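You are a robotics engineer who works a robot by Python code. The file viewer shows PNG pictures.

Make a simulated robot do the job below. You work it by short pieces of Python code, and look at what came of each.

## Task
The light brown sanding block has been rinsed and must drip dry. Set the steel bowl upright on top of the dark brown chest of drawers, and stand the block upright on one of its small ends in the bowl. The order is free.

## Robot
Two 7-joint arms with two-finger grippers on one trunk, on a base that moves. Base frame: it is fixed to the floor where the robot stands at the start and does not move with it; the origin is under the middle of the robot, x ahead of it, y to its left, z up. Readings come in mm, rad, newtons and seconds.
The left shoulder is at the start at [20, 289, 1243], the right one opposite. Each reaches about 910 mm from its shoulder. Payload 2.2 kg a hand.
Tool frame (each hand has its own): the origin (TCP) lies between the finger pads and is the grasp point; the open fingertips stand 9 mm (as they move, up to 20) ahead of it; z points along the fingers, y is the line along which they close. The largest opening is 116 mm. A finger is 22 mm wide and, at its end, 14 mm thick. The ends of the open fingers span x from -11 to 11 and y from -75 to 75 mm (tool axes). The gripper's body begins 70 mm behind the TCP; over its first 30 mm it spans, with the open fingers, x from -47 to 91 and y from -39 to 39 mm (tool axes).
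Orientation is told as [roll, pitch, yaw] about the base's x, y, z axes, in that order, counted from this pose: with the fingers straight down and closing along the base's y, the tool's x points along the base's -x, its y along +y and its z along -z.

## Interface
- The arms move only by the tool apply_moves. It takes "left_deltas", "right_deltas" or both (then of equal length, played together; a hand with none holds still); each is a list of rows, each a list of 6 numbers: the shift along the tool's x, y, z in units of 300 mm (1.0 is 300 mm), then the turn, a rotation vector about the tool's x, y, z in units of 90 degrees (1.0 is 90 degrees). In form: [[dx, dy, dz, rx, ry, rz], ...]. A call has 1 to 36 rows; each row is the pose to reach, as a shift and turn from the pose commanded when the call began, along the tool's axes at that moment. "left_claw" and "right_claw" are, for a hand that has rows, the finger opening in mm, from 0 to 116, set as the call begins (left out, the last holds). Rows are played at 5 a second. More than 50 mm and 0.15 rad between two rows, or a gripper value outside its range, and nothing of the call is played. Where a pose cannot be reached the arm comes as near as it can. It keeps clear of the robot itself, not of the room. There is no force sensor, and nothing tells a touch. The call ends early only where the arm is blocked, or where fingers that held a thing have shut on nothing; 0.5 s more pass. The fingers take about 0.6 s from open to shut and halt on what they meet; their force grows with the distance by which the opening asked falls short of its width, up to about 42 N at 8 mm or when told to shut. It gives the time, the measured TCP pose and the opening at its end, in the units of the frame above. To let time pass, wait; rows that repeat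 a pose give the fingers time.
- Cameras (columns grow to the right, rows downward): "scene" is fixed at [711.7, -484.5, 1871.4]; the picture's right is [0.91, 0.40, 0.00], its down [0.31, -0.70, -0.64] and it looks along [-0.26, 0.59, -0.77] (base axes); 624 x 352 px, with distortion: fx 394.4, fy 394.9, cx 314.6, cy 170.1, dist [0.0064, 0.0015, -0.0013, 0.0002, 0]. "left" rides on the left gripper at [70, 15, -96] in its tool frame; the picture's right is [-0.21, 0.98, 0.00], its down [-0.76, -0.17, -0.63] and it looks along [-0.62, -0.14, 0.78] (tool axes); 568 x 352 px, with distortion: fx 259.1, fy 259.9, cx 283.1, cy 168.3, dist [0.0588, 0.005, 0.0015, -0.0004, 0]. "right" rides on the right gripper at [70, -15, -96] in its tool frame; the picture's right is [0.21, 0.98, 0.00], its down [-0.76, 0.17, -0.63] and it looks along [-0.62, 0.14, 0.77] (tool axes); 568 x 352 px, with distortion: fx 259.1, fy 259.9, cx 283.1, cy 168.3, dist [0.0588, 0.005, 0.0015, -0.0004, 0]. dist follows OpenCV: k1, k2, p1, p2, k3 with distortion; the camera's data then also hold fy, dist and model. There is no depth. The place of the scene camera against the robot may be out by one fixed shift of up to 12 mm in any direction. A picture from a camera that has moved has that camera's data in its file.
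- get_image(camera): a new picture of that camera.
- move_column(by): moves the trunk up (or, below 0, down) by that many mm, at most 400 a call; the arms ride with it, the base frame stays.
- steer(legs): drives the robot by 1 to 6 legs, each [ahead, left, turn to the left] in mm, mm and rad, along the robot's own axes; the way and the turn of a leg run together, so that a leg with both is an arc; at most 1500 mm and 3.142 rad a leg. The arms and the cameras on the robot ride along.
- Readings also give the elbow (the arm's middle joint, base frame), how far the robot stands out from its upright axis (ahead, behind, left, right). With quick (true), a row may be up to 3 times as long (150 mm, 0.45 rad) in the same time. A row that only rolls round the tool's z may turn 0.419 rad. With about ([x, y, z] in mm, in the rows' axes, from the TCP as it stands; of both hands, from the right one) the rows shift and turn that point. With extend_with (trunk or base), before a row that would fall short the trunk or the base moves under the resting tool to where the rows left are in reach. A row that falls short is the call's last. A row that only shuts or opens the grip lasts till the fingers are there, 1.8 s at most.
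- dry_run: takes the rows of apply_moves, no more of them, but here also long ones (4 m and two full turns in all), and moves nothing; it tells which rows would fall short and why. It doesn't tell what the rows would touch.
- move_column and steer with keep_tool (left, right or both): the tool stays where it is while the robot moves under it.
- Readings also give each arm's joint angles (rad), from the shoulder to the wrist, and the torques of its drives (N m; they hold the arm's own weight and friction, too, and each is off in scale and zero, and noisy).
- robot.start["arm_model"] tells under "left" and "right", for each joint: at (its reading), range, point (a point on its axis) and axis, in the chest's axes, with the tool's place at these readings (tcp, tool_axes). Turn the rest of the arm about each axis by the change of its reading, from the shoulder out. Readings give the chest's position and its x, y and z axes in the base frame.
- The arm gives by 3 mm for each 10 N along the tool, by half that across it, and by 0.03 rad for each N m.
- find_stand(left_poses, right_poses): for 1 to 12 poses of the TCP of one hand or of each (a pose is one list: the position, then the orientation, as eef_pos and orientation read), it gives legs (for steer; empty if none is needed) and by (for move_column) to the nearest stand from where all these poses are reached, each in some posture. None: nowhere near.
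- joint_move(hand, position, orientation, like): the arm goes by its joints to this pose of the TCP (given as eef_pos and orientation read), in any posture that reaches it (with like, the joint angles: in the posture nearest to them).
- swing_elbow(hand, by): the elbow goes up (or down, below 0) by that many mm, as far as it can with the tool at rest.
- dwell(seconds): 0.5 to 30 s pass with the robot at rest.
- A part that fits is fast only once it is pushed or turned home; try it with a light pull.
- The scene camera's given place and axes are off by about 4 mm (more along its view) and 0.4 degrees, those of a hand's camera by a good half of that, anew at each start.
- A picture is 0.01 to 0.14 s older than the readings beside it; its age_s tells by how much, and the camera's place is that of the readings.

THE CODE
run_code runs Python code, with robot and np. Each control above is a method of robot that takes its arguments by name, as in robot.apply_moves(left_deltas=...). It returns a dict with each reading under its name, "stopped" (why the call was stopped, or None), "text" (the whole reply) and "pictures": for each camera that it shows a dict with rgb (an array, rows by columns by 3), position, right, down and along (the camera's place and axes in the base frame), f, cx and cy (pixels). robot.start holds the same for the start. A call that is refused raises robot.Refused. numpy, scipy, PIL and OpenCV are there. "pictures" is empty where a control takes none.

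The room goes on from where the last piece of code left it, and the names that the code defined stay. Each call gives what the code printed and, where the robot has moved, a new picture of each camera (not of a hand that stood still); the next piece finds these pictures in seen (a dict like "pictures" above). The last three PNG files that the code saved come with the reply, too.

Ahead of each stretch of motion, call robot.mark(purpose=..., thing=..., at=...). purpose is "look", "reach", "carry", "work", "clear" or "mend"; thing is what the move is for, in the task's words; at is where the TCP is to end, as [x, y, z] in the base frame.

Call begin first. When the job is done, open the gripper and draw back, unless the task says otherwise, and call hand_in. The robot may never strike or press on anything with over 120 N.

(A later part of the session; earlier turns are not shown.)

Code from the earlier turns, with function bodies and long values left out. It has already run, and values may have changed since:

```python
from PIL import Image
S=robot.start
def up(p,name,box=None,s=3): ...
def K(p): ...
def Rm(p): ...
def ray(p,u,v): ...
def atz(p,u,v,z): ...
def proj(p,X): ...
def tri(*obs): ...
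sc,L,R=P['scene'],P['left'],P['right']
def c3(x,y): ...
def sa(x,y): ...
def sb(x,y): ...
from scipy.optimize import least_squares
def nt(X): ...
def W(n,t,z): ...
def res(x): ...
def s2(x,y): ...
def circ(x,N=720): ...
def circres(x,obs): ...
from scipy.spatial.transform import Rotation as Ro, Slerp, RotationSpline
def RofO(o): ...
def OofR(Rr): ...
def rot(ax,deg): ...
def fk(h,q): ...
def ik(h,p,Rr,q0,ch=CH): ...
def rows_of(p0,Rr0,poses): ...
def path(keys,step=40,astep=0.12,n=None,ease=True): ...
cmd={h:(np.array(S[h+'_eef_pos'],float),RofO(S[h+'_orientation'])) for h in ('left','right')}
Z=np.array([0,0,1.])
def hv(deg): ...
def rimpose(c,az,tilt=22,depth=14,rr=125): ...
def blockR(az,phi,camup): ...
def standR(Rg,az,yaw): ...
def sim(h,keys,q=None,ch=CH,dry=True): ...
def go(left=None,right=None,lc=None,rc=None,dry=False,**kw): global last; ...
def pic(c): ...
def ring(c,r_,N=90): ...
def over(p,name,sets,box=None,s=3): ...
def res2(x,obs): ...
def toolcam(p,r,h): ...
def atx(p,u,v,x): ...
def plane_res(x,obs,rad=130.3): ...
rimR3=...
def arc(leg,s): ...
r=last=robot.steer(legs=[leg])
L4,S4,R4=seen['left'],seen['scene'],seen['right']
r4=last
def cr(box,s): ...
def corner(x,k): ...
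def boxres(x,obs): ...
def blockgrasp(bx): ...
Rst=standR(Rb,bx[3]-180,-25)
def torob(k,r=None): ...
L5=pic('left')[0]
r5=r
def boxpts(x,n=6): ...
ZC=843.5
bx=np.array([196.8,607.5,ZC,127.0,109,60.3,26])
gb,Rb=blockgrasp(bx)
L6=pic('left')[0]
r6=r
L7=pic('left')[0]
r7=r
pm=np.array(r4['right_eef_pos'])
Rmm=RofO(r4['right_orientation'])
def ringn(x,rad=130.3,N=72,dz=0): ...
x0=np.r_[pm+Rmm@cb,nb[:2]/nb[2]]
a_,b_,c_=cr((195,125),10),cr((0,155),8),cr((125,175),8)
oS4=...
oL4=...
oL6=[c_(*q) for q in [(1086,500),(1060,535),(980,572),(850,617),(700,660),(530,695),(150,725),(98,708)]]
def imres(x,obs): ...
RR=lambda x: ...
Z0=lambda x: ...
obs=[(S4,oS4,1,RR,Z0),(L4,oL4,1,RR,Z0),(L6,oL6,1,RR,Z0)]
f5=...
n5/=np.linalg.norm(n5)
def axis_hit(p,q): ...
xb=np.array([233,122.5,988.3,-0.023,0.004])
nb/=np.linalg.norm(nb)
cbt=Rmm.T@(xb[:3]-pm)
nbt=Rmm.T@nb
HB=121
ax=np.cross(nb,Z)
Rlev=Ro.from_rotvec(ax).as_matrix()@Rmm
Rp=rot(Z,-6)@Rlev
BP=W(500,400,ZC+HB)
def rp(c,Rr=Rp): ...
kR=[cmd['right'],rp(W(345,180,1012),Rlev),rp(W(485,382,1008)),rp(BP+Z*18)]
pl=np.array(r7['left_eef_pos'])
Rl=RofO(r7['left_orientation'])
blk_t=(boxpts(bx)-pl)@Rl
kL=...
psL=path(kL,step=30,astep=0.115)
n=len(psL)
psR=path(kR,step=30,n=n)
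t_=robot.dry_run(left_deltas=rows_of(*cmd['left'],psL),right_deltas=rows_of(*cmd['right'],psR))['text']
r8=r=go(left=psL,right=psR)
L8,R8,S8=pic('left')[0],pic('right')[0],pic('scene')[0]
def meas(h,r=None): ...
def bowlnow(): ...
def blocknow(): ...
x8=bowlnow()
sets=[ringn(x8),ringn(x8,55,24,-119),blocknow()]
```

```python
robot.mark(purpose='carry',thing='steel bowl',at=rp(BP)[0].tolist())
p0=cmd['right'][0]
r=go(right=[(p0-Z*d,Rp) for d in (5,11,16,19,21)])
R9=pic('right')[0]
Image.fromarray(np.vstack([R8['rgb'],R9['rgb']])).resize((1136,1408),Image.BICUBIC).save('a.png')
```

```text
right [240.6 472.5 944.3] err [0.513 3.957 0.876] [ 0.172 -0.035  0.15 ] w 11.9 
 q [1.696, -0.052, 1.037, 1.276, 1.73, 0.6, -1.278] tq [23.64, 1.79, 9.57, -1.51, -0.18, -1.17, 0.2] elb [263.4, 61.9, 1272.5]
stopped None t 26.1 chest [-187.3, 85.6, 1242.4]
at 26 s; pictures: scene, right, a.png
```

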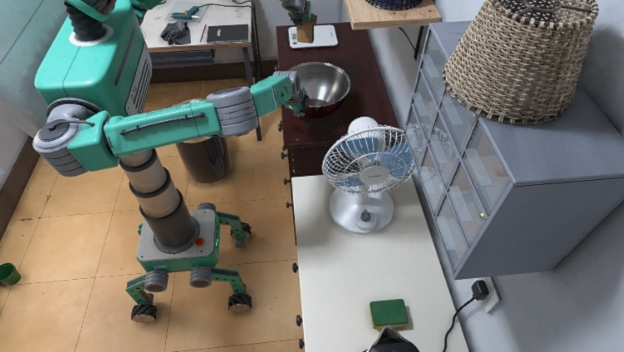

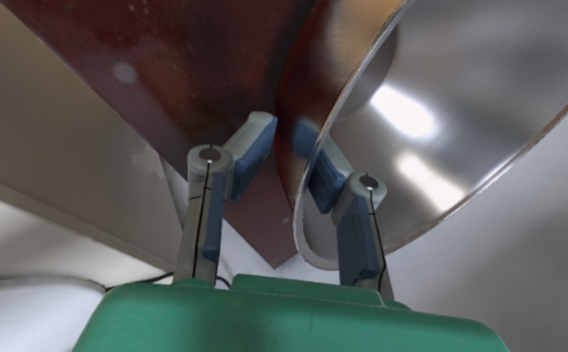

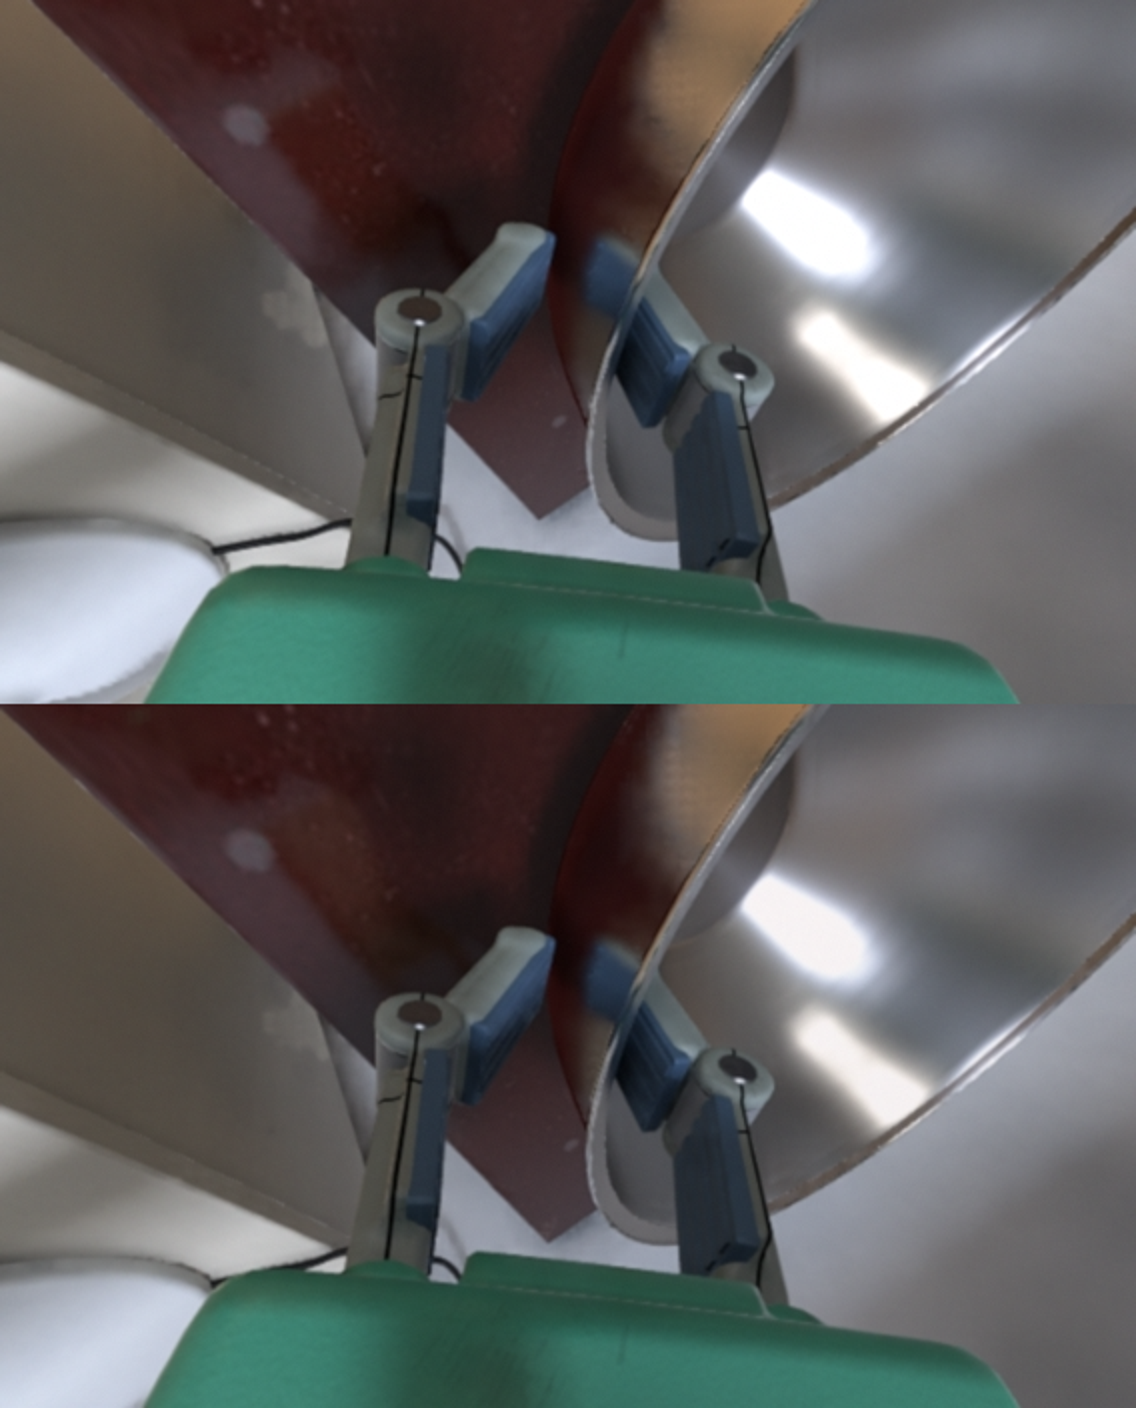

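```python
pR_end=W(310,-60,1070)
robot.mark(purpose='clear',thing='steel bowl',at=pR_end.tolist())
r=go(right=[cmd['right']],rc=62)
assert r['right_gripper_width']>50
x9=bowlnow();print(x9,nt(x9[:3]))
R10,L10=pic('right')[0],pic('left')[0]
p0=cmd['right'][0];out=-(Rp@cbt);out[2]=0;out/=np.linalg.norm(out)
kR=[cmd['right'],(p0+Z*65+out*10,Rp),(W(385,160,1055),Rp),(pR_end,Rp)]
psR=path(kR,step=40)
foot_t=((bx[:3]-hv(bx[3])*bx[4]/2+Z*bx[6]/2)-pl)@Rl   # centre of the block's lower end, tool frame
print('foot offset',Rst@foot_t)
hov=np.r_[x9[:2],ZC+HB+28]-Rst@foot_t
psL=path([cmd['left'],(hov,Rst)],n=len(psR))
t_=robot.dry_run(left_deltas=rows_of(*cmd['left'],psL),right_deltas=rows_of(*cmd['right'],psR))['text'];print(len(psR),t_,nt(hov))
if 'every row' in t_:
    r=r11=go(left=psL,right=psR)
    L11,S11=pic('left')[0],pic('scene')[0]
    sets=[ringn(x9),ringn(x9,55,24,-119),blocknow()]
    over(L11,'a.png',sets);over(S11,'b.png',sets,(240,0,400,160),7)
```

```text
right [240.5 472.6 943.8] err [0.413 4.057 0.376] [-0.061 -0.26  -0.018] w 60.6 
 q [1.696, -0.056, 1.037, 1.272, 1.731, 0.606, -1.278] tq [22.6, 2.13, 9.05, -1.33, -0.05, -0.74, 0.11] elb [260.6, 63.9, 1274.3]
stopped None t 27.0 chest [-187.3, 85.6, 1242.3]
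[237.541 598.846 961.728  -0.005   0.001] [502.336 403.362 961.728]
foot offset [ -0.864  10.188 -92.994]
14 every row is in reach [ 498.055  394.077 1085.494]
left [ 236.6  591.8 1086.1] err [-1.805  3.142  0.606] [-0.32   0.101  0.371] w 58.8 
 q [2.215, -0.22, 0.262, 1.312, -0.92, -1.14, -1.016] tq [23.6, 3.67, -0.19, -8.68, -0.59, -0.56, 0.11] elb [-13.5, 416.5, 1430.9]
right [ 299.8  103.8 1071.3] err [0.62  2.848 1.3  ] [ 0.055 -0.205 -0.02 ] w 60.6 
 q [2.206, 1.0, 0.866, 2.239, 1.71, 0.75, -1.485] tq [14.81, -4.27, 9.37, -0.55, 0.0, -0.64, 0.15] elb [279.4, -320.2, 1354.5]
stopped None t 31.0 chest [-185.4, 82.3, 1241.9]
at 31 s; pictures: scene, right, left, a.png, b.png
```

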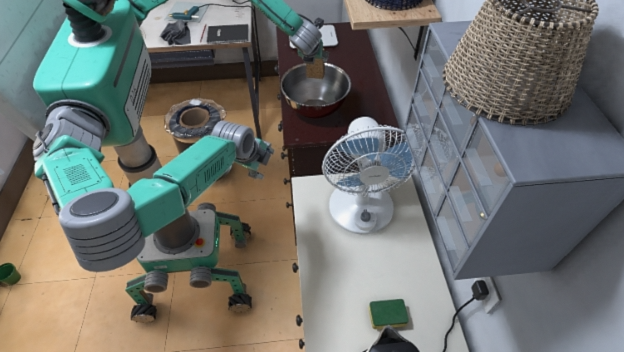

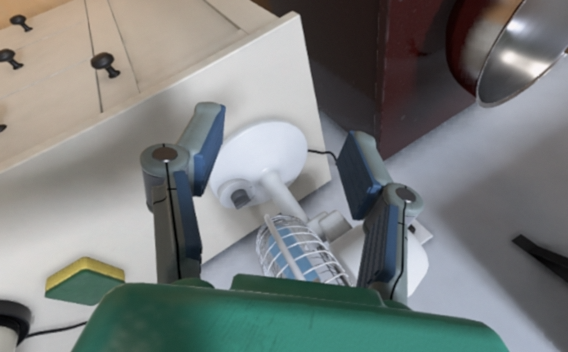

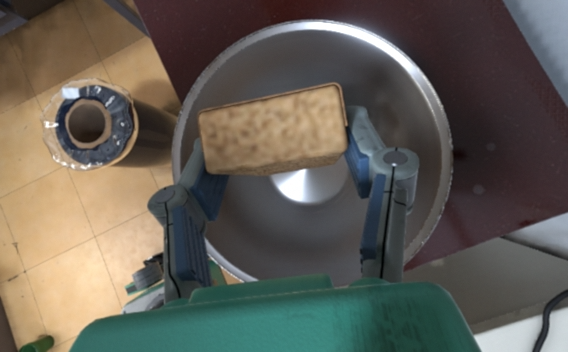

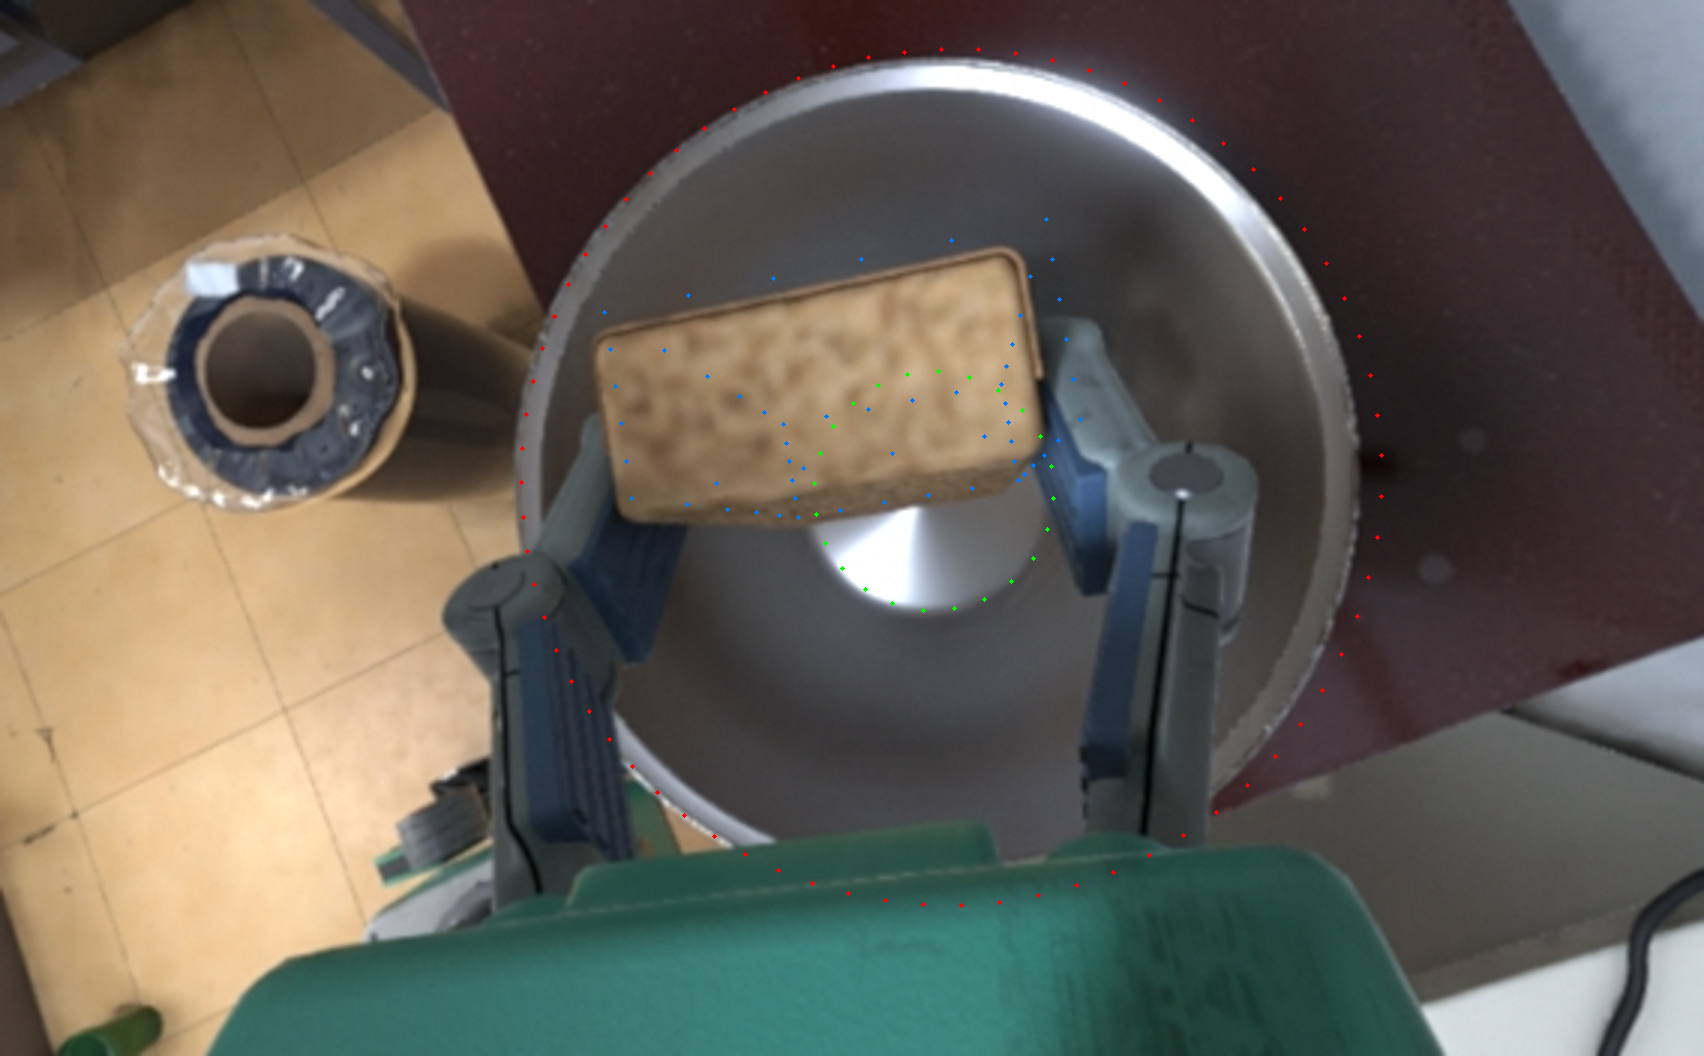

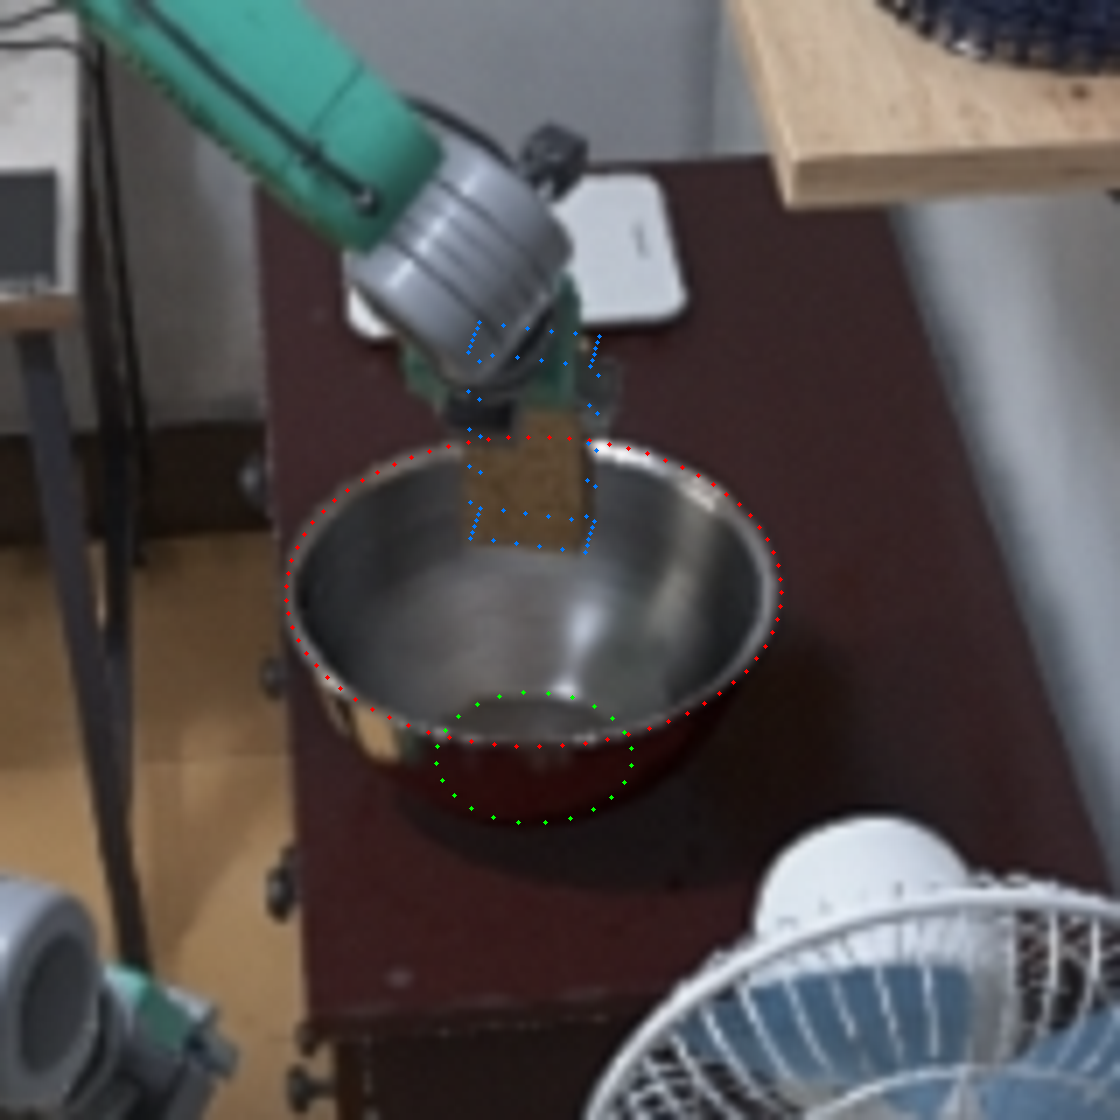

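```python
tcs=[toolcam(p,r_,'left') for p,r_ in ((L,S),(L4,r4),(L5,r5),(L6,r6),(L7,r7),(L8,r8),(L11,r11))]
TL=dict(L11)
for k in ('position','right','down','along'): TL[k]=np.mean([t[k] for t in tcs],0)
def camat(p,Rr,img=None):
    q=dict(TL);q['position']=p+Rr@TL['position']
    for k in ('right','down','along'): q[k]=Rr@TL[k]
    if img is not None: q['rgb']=img['rgb']
    return q
Lc=camat(cmd['left'][0],meas('left')[1],L11)
rimL11=[c3(*q) for q in [(514,480),(535,345),(610,220),(720,120),(830,72),(945,57),(1070,75),(1190,137),(1285,240),(1345,365),(1360,490),(1335,630),(1270,745),(740,848),(660,797)]]
f6=least_squares(lambda y:res2(np.r_[y[:2],962,y[2]],[(Lc,rimL11)]),[237,598,130]);print(f6.x,np.round(f6.fun,1))
tgt=np.r_[f6.x[:2],0]-Rst@foot_t;tgt[2]=942.5;print(tgt)
p0=cmd['left'][0];ps=[]
for z in (1074,1052,1025,998,975,960,951,946,942.5):
    u=min(1,(p0[2]-z)/90);p=p0*(1-u)+tgt*u;p[2]=z;ps.append((p,Rst))
t_=robot.dry_run(left_deltas=rows_of(*cmd['left'],ps))['text'];print(t_)
assert 'every row' in t_ and np.linalg.norm(tgt[:2]-p0[:2])<15
robot.mark(purpose='carry',thing='light brown sanding block',at=[tgt[0],tgt[1],940.])
r=r12=go(left=ps)
L12,S12=pic('left')[0],pic('scene')[0]
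xB=np.r_[f6.x[:2],962,0,0];sets=[ringn(xB,f6.x[2]),ringn(xB,55,24,-117),blk_t@Rst.T+cmd['left'][0]]
over(camat(*cmd['left'],L12),'a.png',sets);over(S12,'b.png',sets,(240,0,400,160),7)
```

```text
[237.093 596.709 128.607] [ 0.7  1.2 -0.9 -0.2 -0.1 -0.1  0.4  0.1 -0.9 -0.4 -0.3  0.7  1.1 -1.3
 -0.3]
[237.957 586.521 942.5  ]
every row is in reach
left [237.  588.2 944.1] err [-0.957  1.679  1.6  ] [-0.264  0.114  0.372] w 58.8 
 q [1.929, -0.243, 0.225, 1.225, -1.059, -1.047, -0.829] tq [24.98, 1.89, -0.31, -6.95, -0.63, -0.51, 0.17] elb [25.5, 431.4, 1335.3]
stopped None t 33.3 chest [-185.5, 81.4, 1242.9]
at 33 s; pictures: scene, left, a.png, b.png
```

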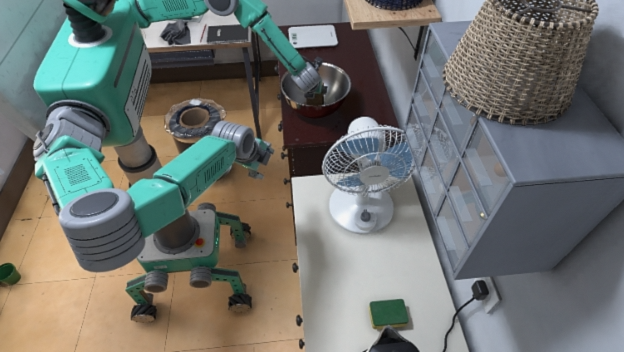

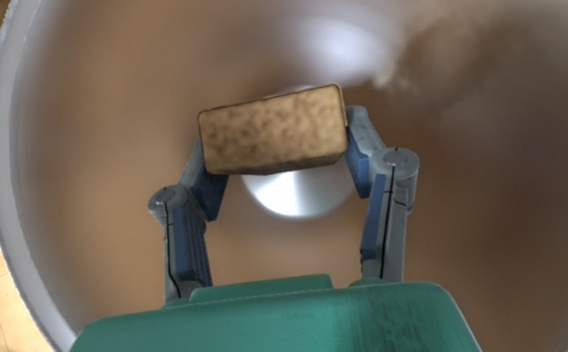

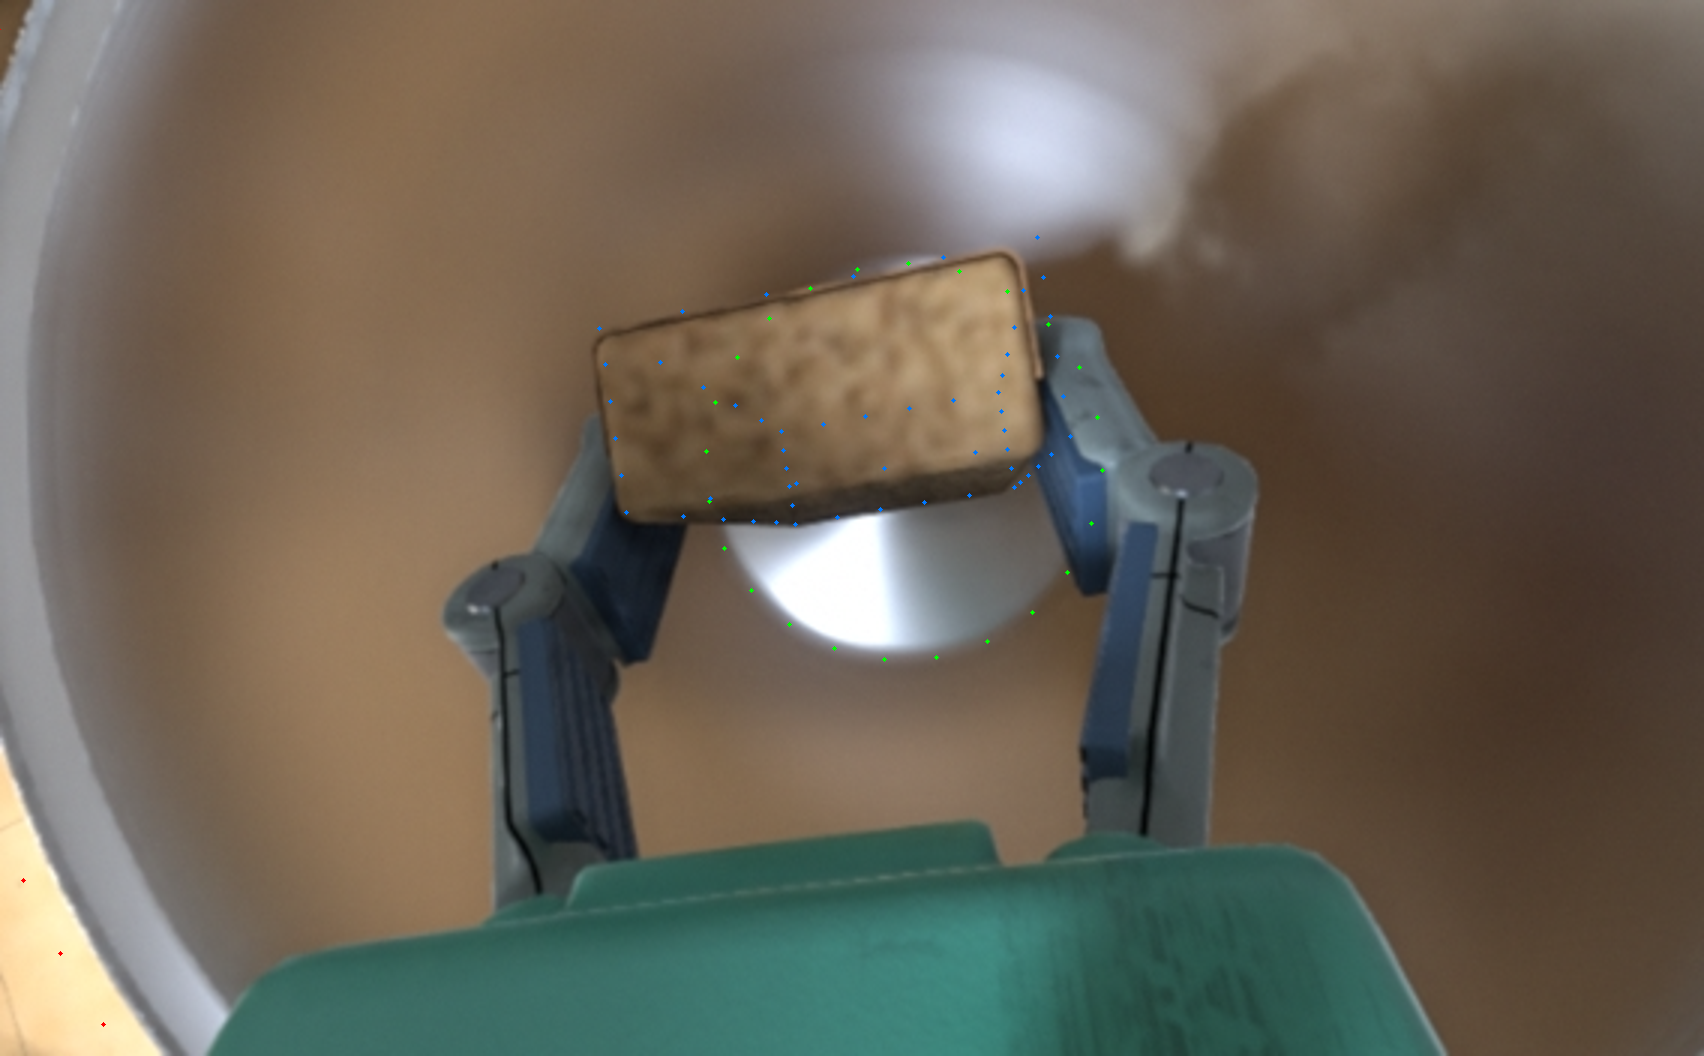

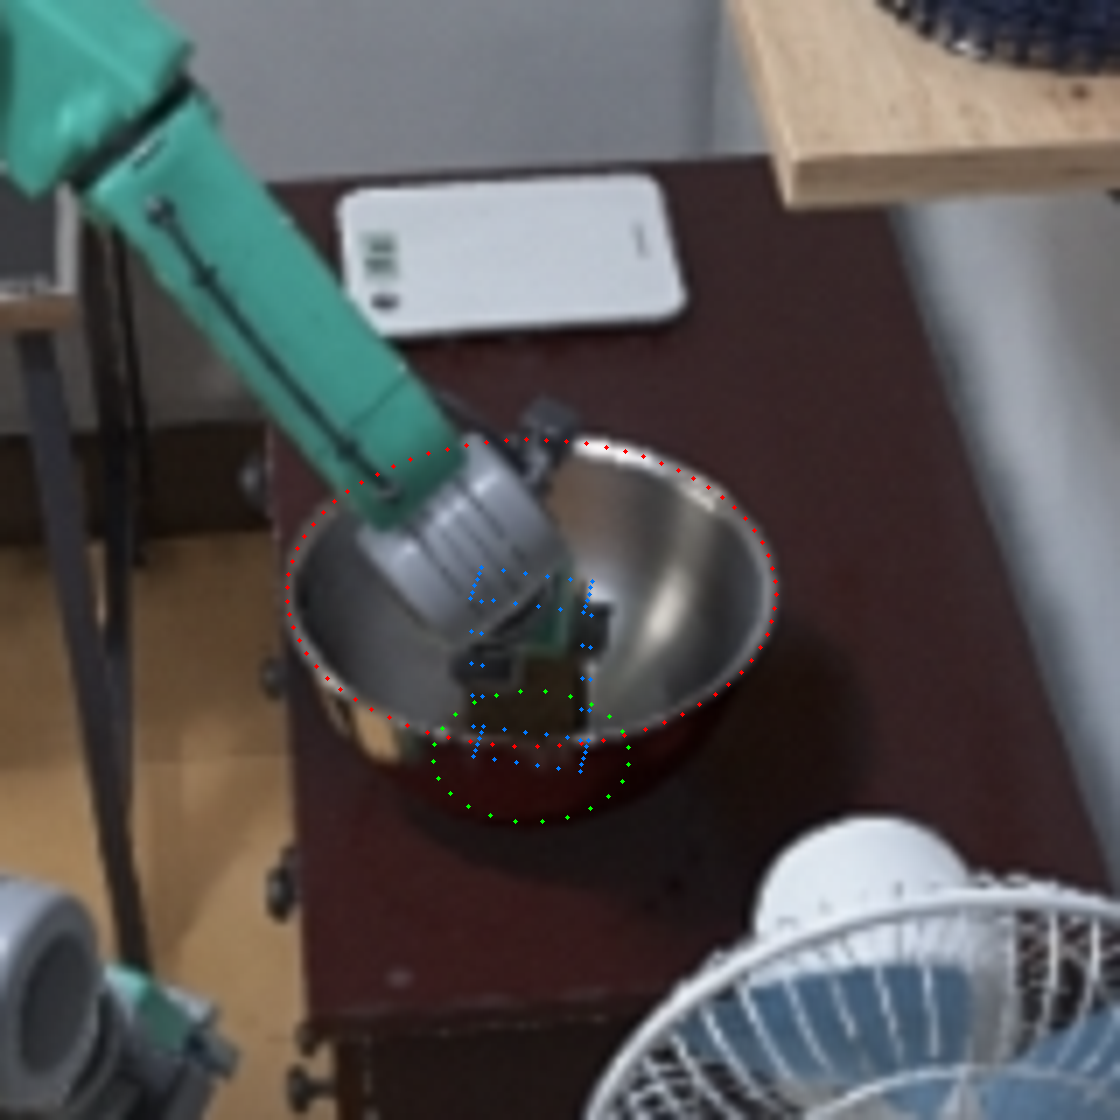

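```python
tq0=np.array(r12['left_joint torques'])
for dz in (5,3,3):
    p0=cmd['left'][0]
    r=go(left=[(p0-Z*dz/2,Rst),(p0-Z*dz,Rst)])
    d=np.array(r['left_joint torques'])-tq0;print(d)
    if d[4]+d[5]>0.35 or d[0]<-2.5: break
L13=pic('left')[0];up(L13,'a.png',(170,60,400,240),5);up(L12,'b.png',(170,60,400,240),5)
```

```text
left [236.5 588.7 938.6] err [-1.457  2.179  1.1  ] [-0.273  0.156  0.41 ] w 58.8 
 q [1.915, -0.244, 0.222, 1.213, -1.059, -1.047, -0.829] tq [25.37, 2.25, -0.15, -7.15, -0.62, -0.51, 0.2] elb [23.4, 427.8, 1334.9]
stopped None t 33.9 chest [-185.5, 81.5, 1242.9]
[ 0.39  0.36  0.16 -0.2   0.01  0.    0.03]
left [236.8 586.9 936.1] err [-1.157  0.379  1.6  ] [-0.134  0.319  0.468] w 58.8 
 q [1.909, -0.246, 0.22, 1.208, -1.058, -1.049, -0.829] tq [22.88, 1.83, 0.37, -6.74, -0.34, -0.25, 0.23] elb [28.0, 427.4, 1331.0]
stopped None t 34.6 chest [-185.7, 81.1, 1242.9]
[-2.1  -0.06  0.68  0.21  0.29  0.26  0.06]
at 35 s; pictures: scene, left, a.png, b.png
```

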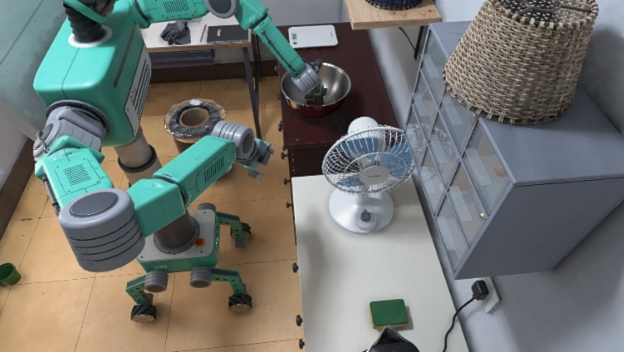

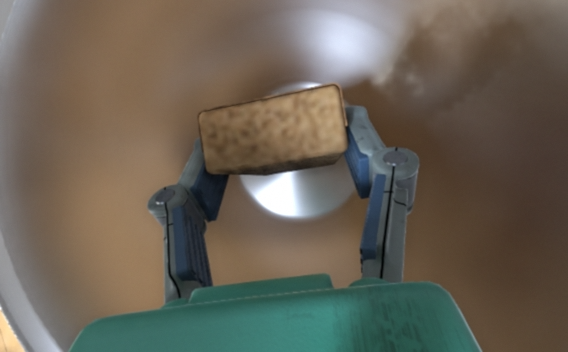

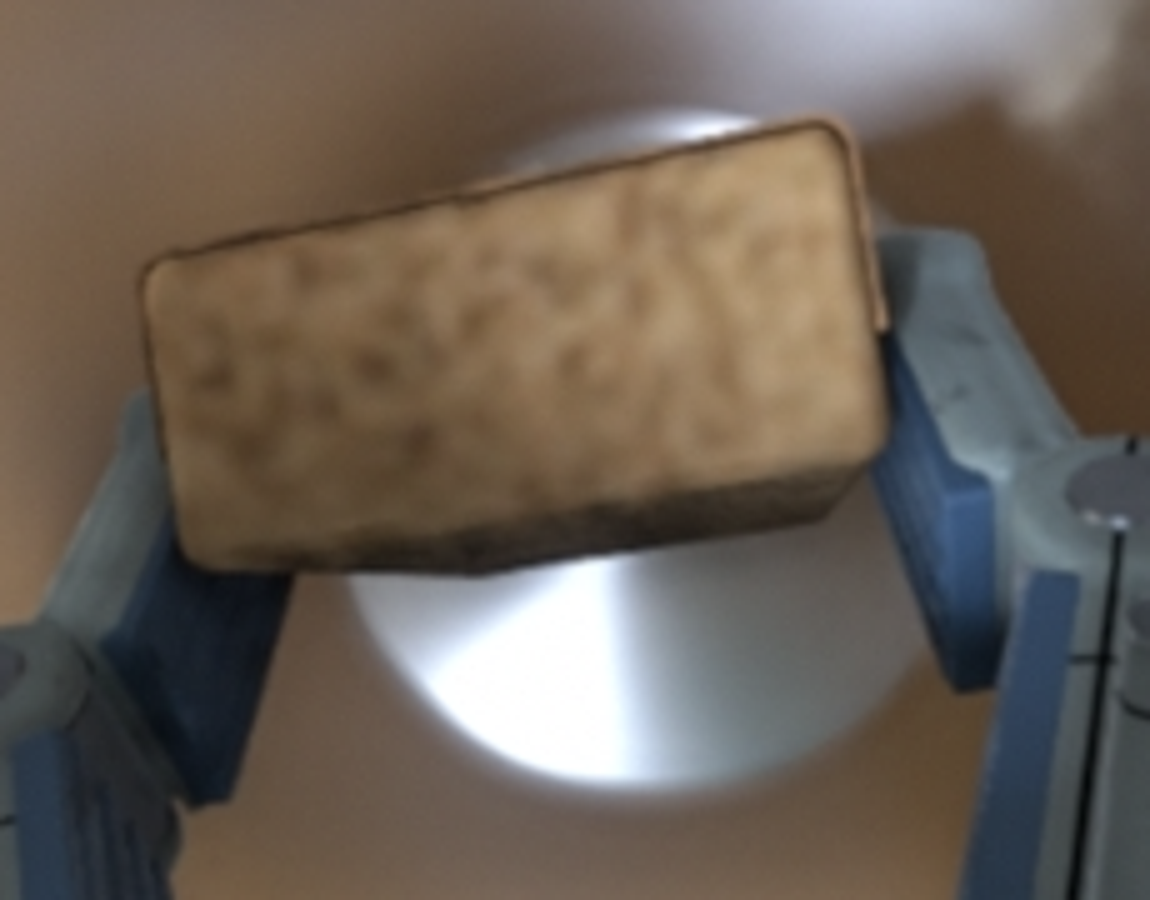

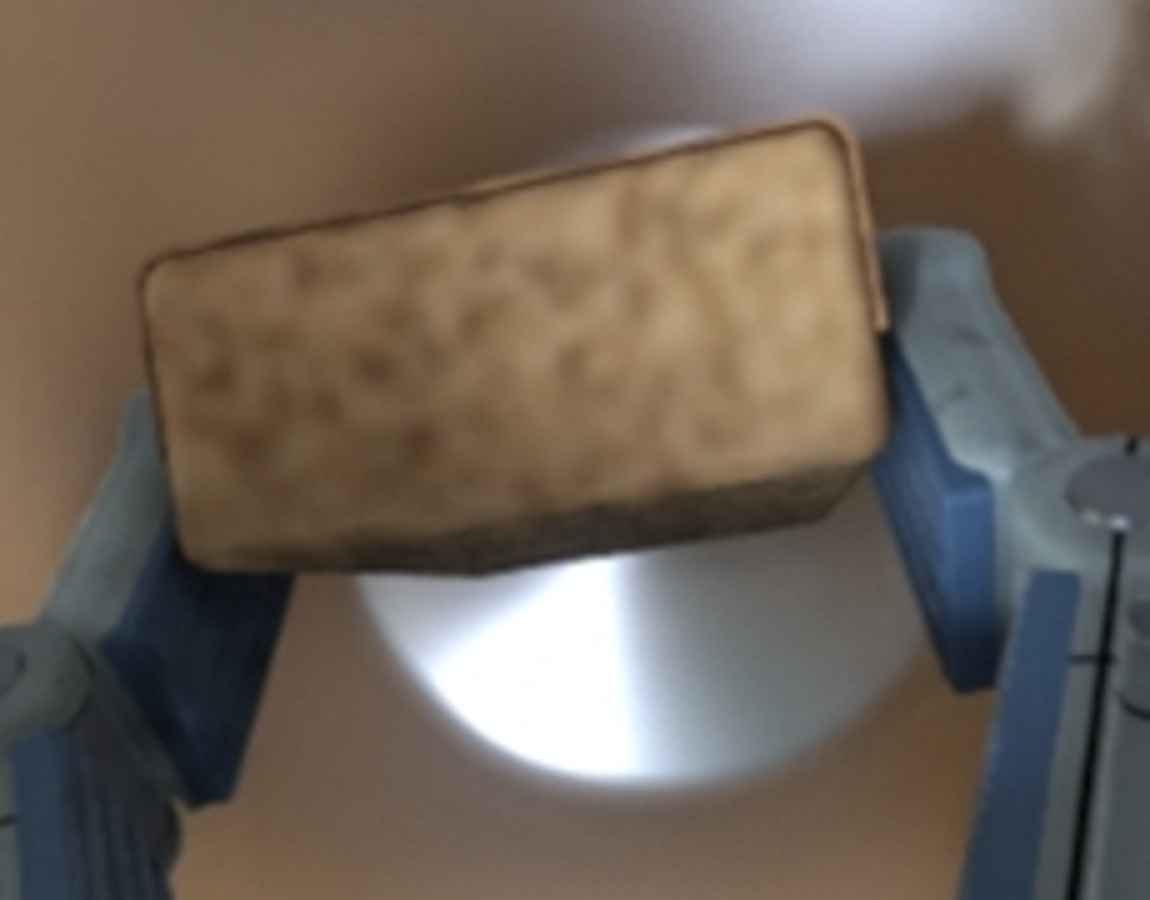

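```python
p0=cmd['left'][0];pe=W(400,470,1130)
ps=path([cmd['left'],(p0+Z*60-Rst[:,2]*12,Rst),(pe,Rst)],step=32)
t_=robot.dry_run(left_deltas=rows_of(*cmd['left'],ps))['text'];print(len(ps),t_)
if 'every row' in t_:
    robot.mark(purpose='clear',thing='light brown sanding block',at=pe.tolist())
    r=go(left=[cmd['left']],lc=94)
    assert r['left_gripper_width']>85
    L14=pic('left')[0]
    r=go(left=ps)
    L15,S15=pic('left')[0],pic('scene')[0]
    Bw=blk_t@Rst.T+p0+Z*1.5
    up(L14,'a.png',None,2);over(L15,'b.png',[Bw]);over(S15,'c.png',[Bw],(240,0,400,160),7)
```

```text
11 every row is in reach
left [237.7 588.3 934.8] err [-0.257  1.779  0.3  ] [-0.088  0.373  0.392] w 92.7 
 q [1.906, -0.248, 0.218, 1.206, -1.059, -1.049, -0.827] tq [24.98, 2.4, -0.17, -6.77, -0.49, -0.49, 0.21] elb [23.3, 431.3, 1329.0]
stopped None t 35.6 chest [-185.6, 81.2, 1242.9]
left [ 115.1  605.7 1128.9] err [-0.545 -0.539 -1.1  ] [-0.096  0.153  0.257] w 92.7 
 q [2.524, -0.073, 0.267, 1.822, -1.052, -1.009, -0.873] tq [19.0, 2.62, 0.23, -7.01, -0.4, -0.64, 0.1] elb [-97.7, 429.6, 1521.0]
stopped None t 38.2 chest [-186.4, 82.0, 1241.9]
at 38 s; pictures: scene, left, a.png, b.png, c.png
```

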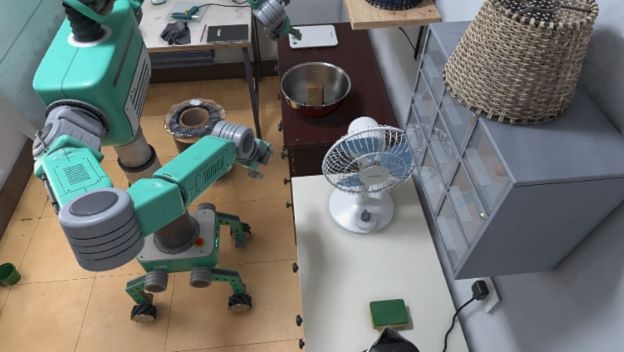

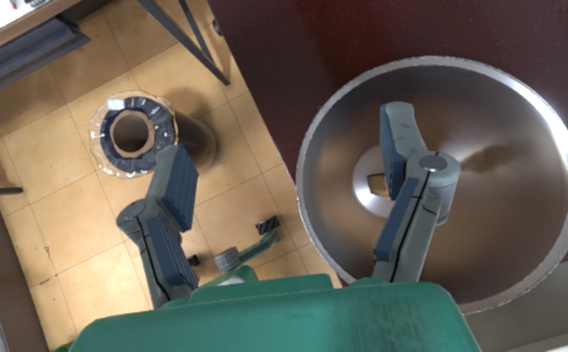

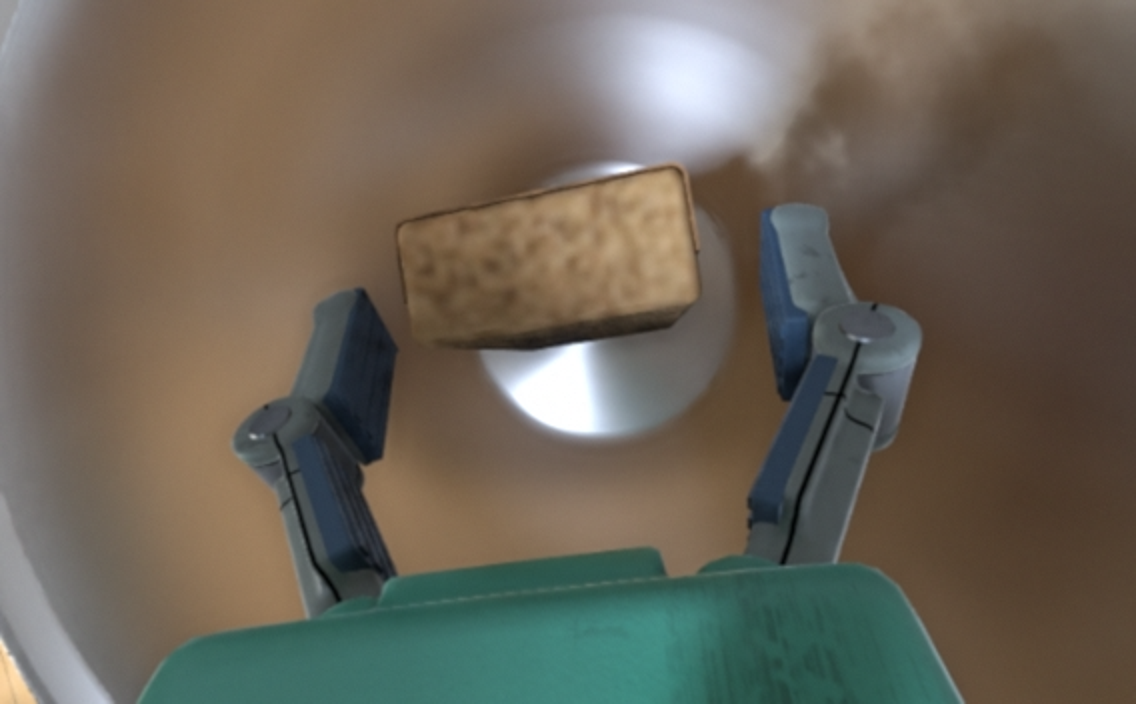

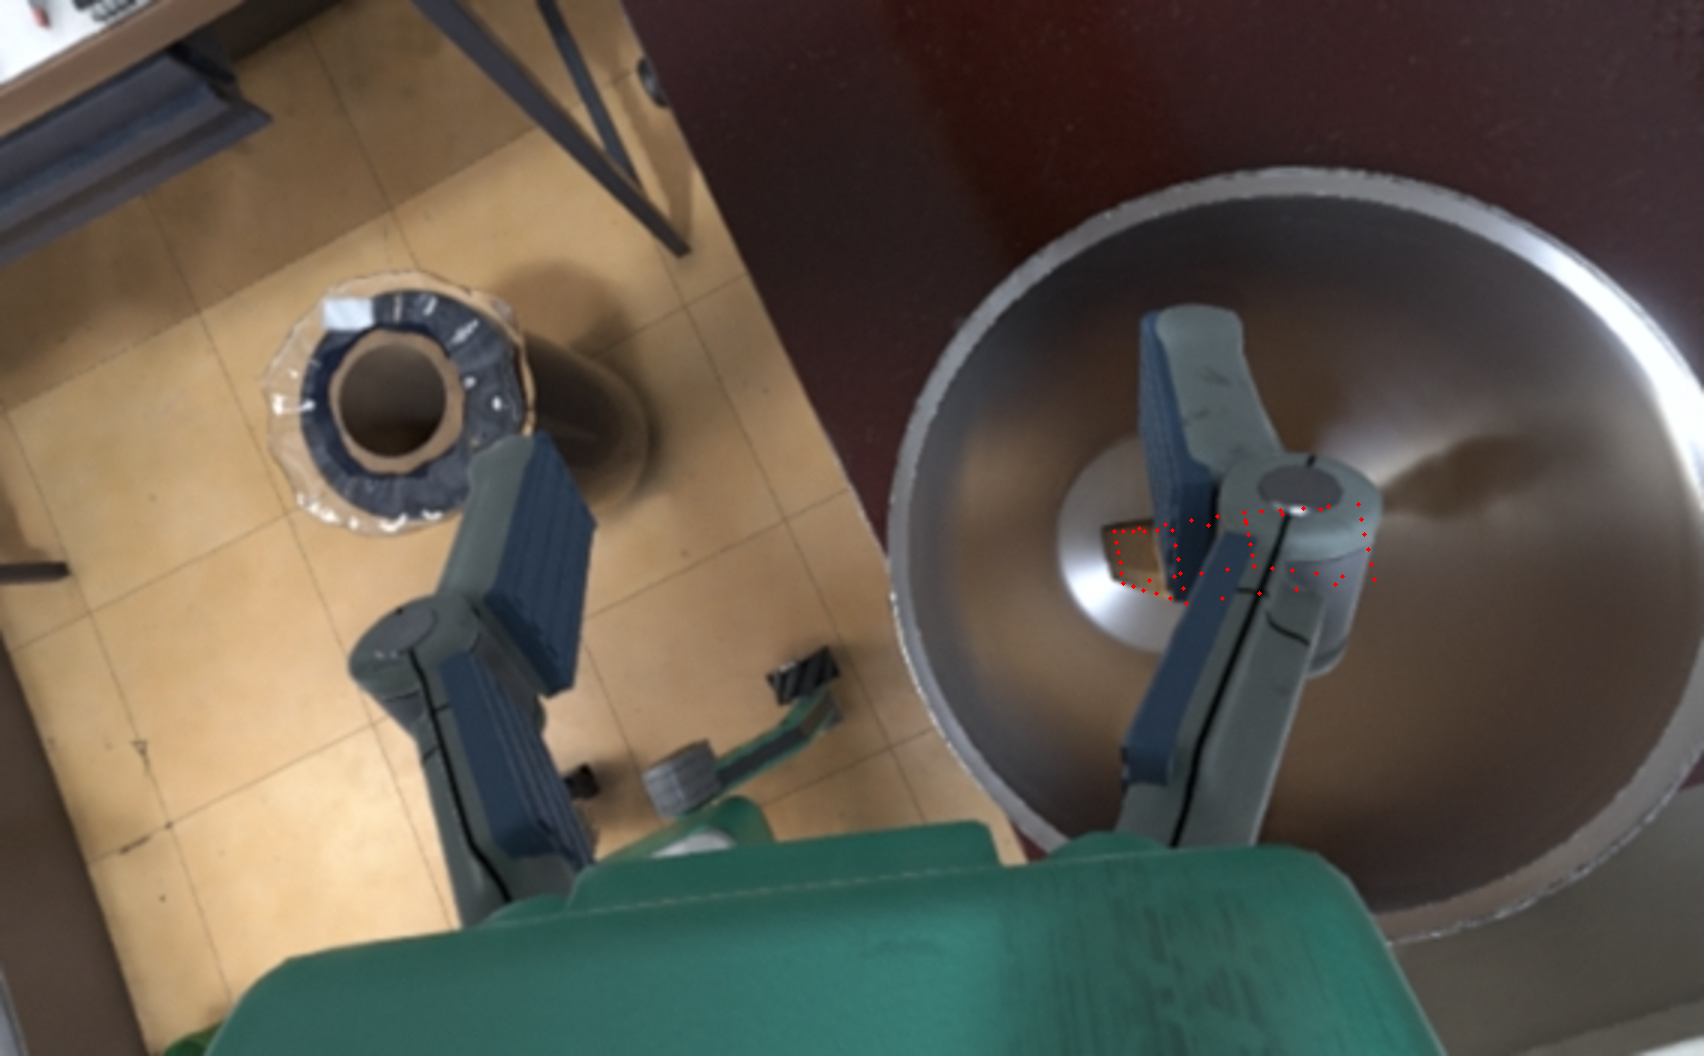

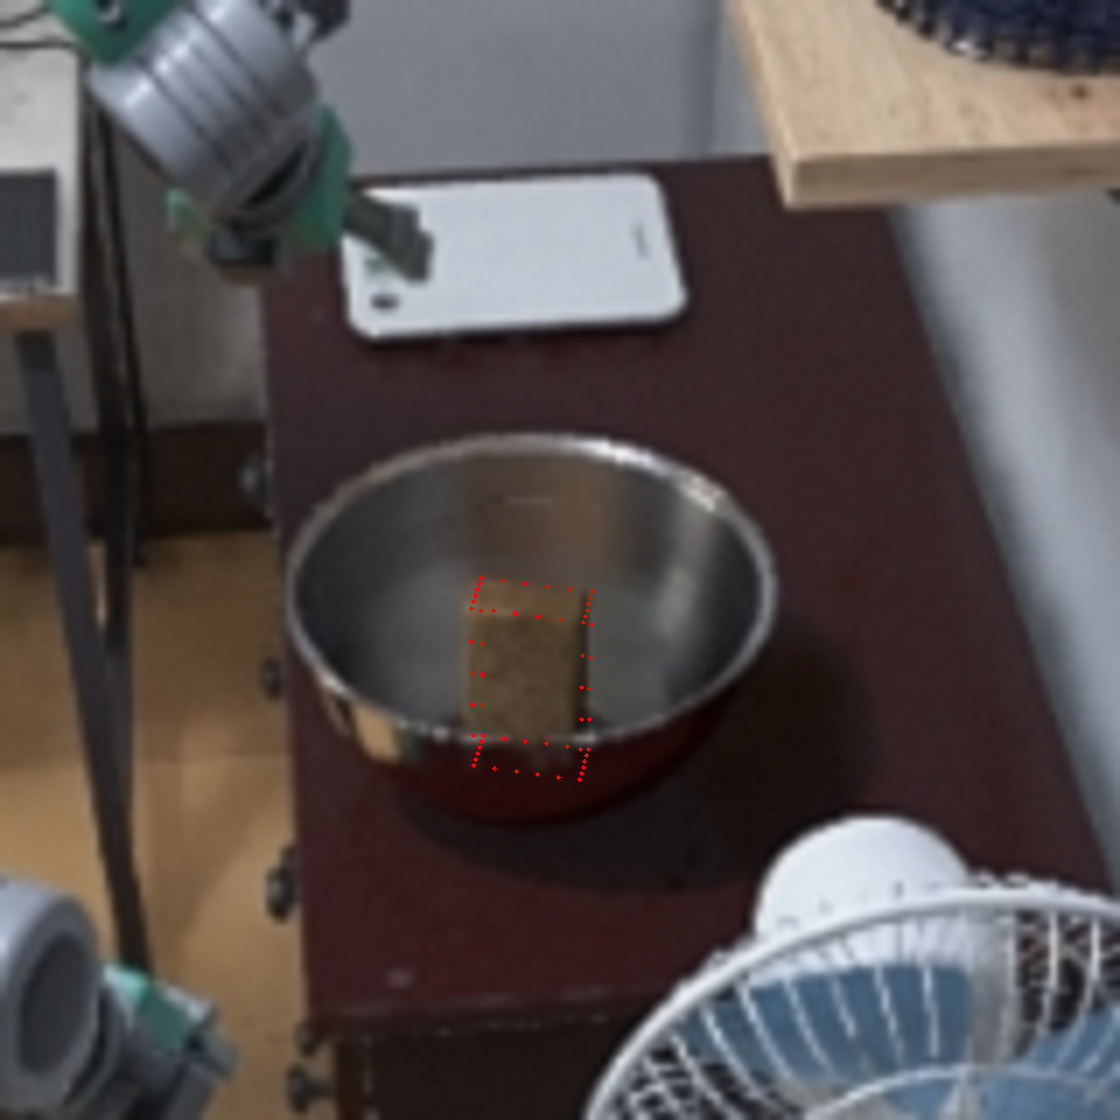

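Request:
hand_in()

```text
Handed in.
```

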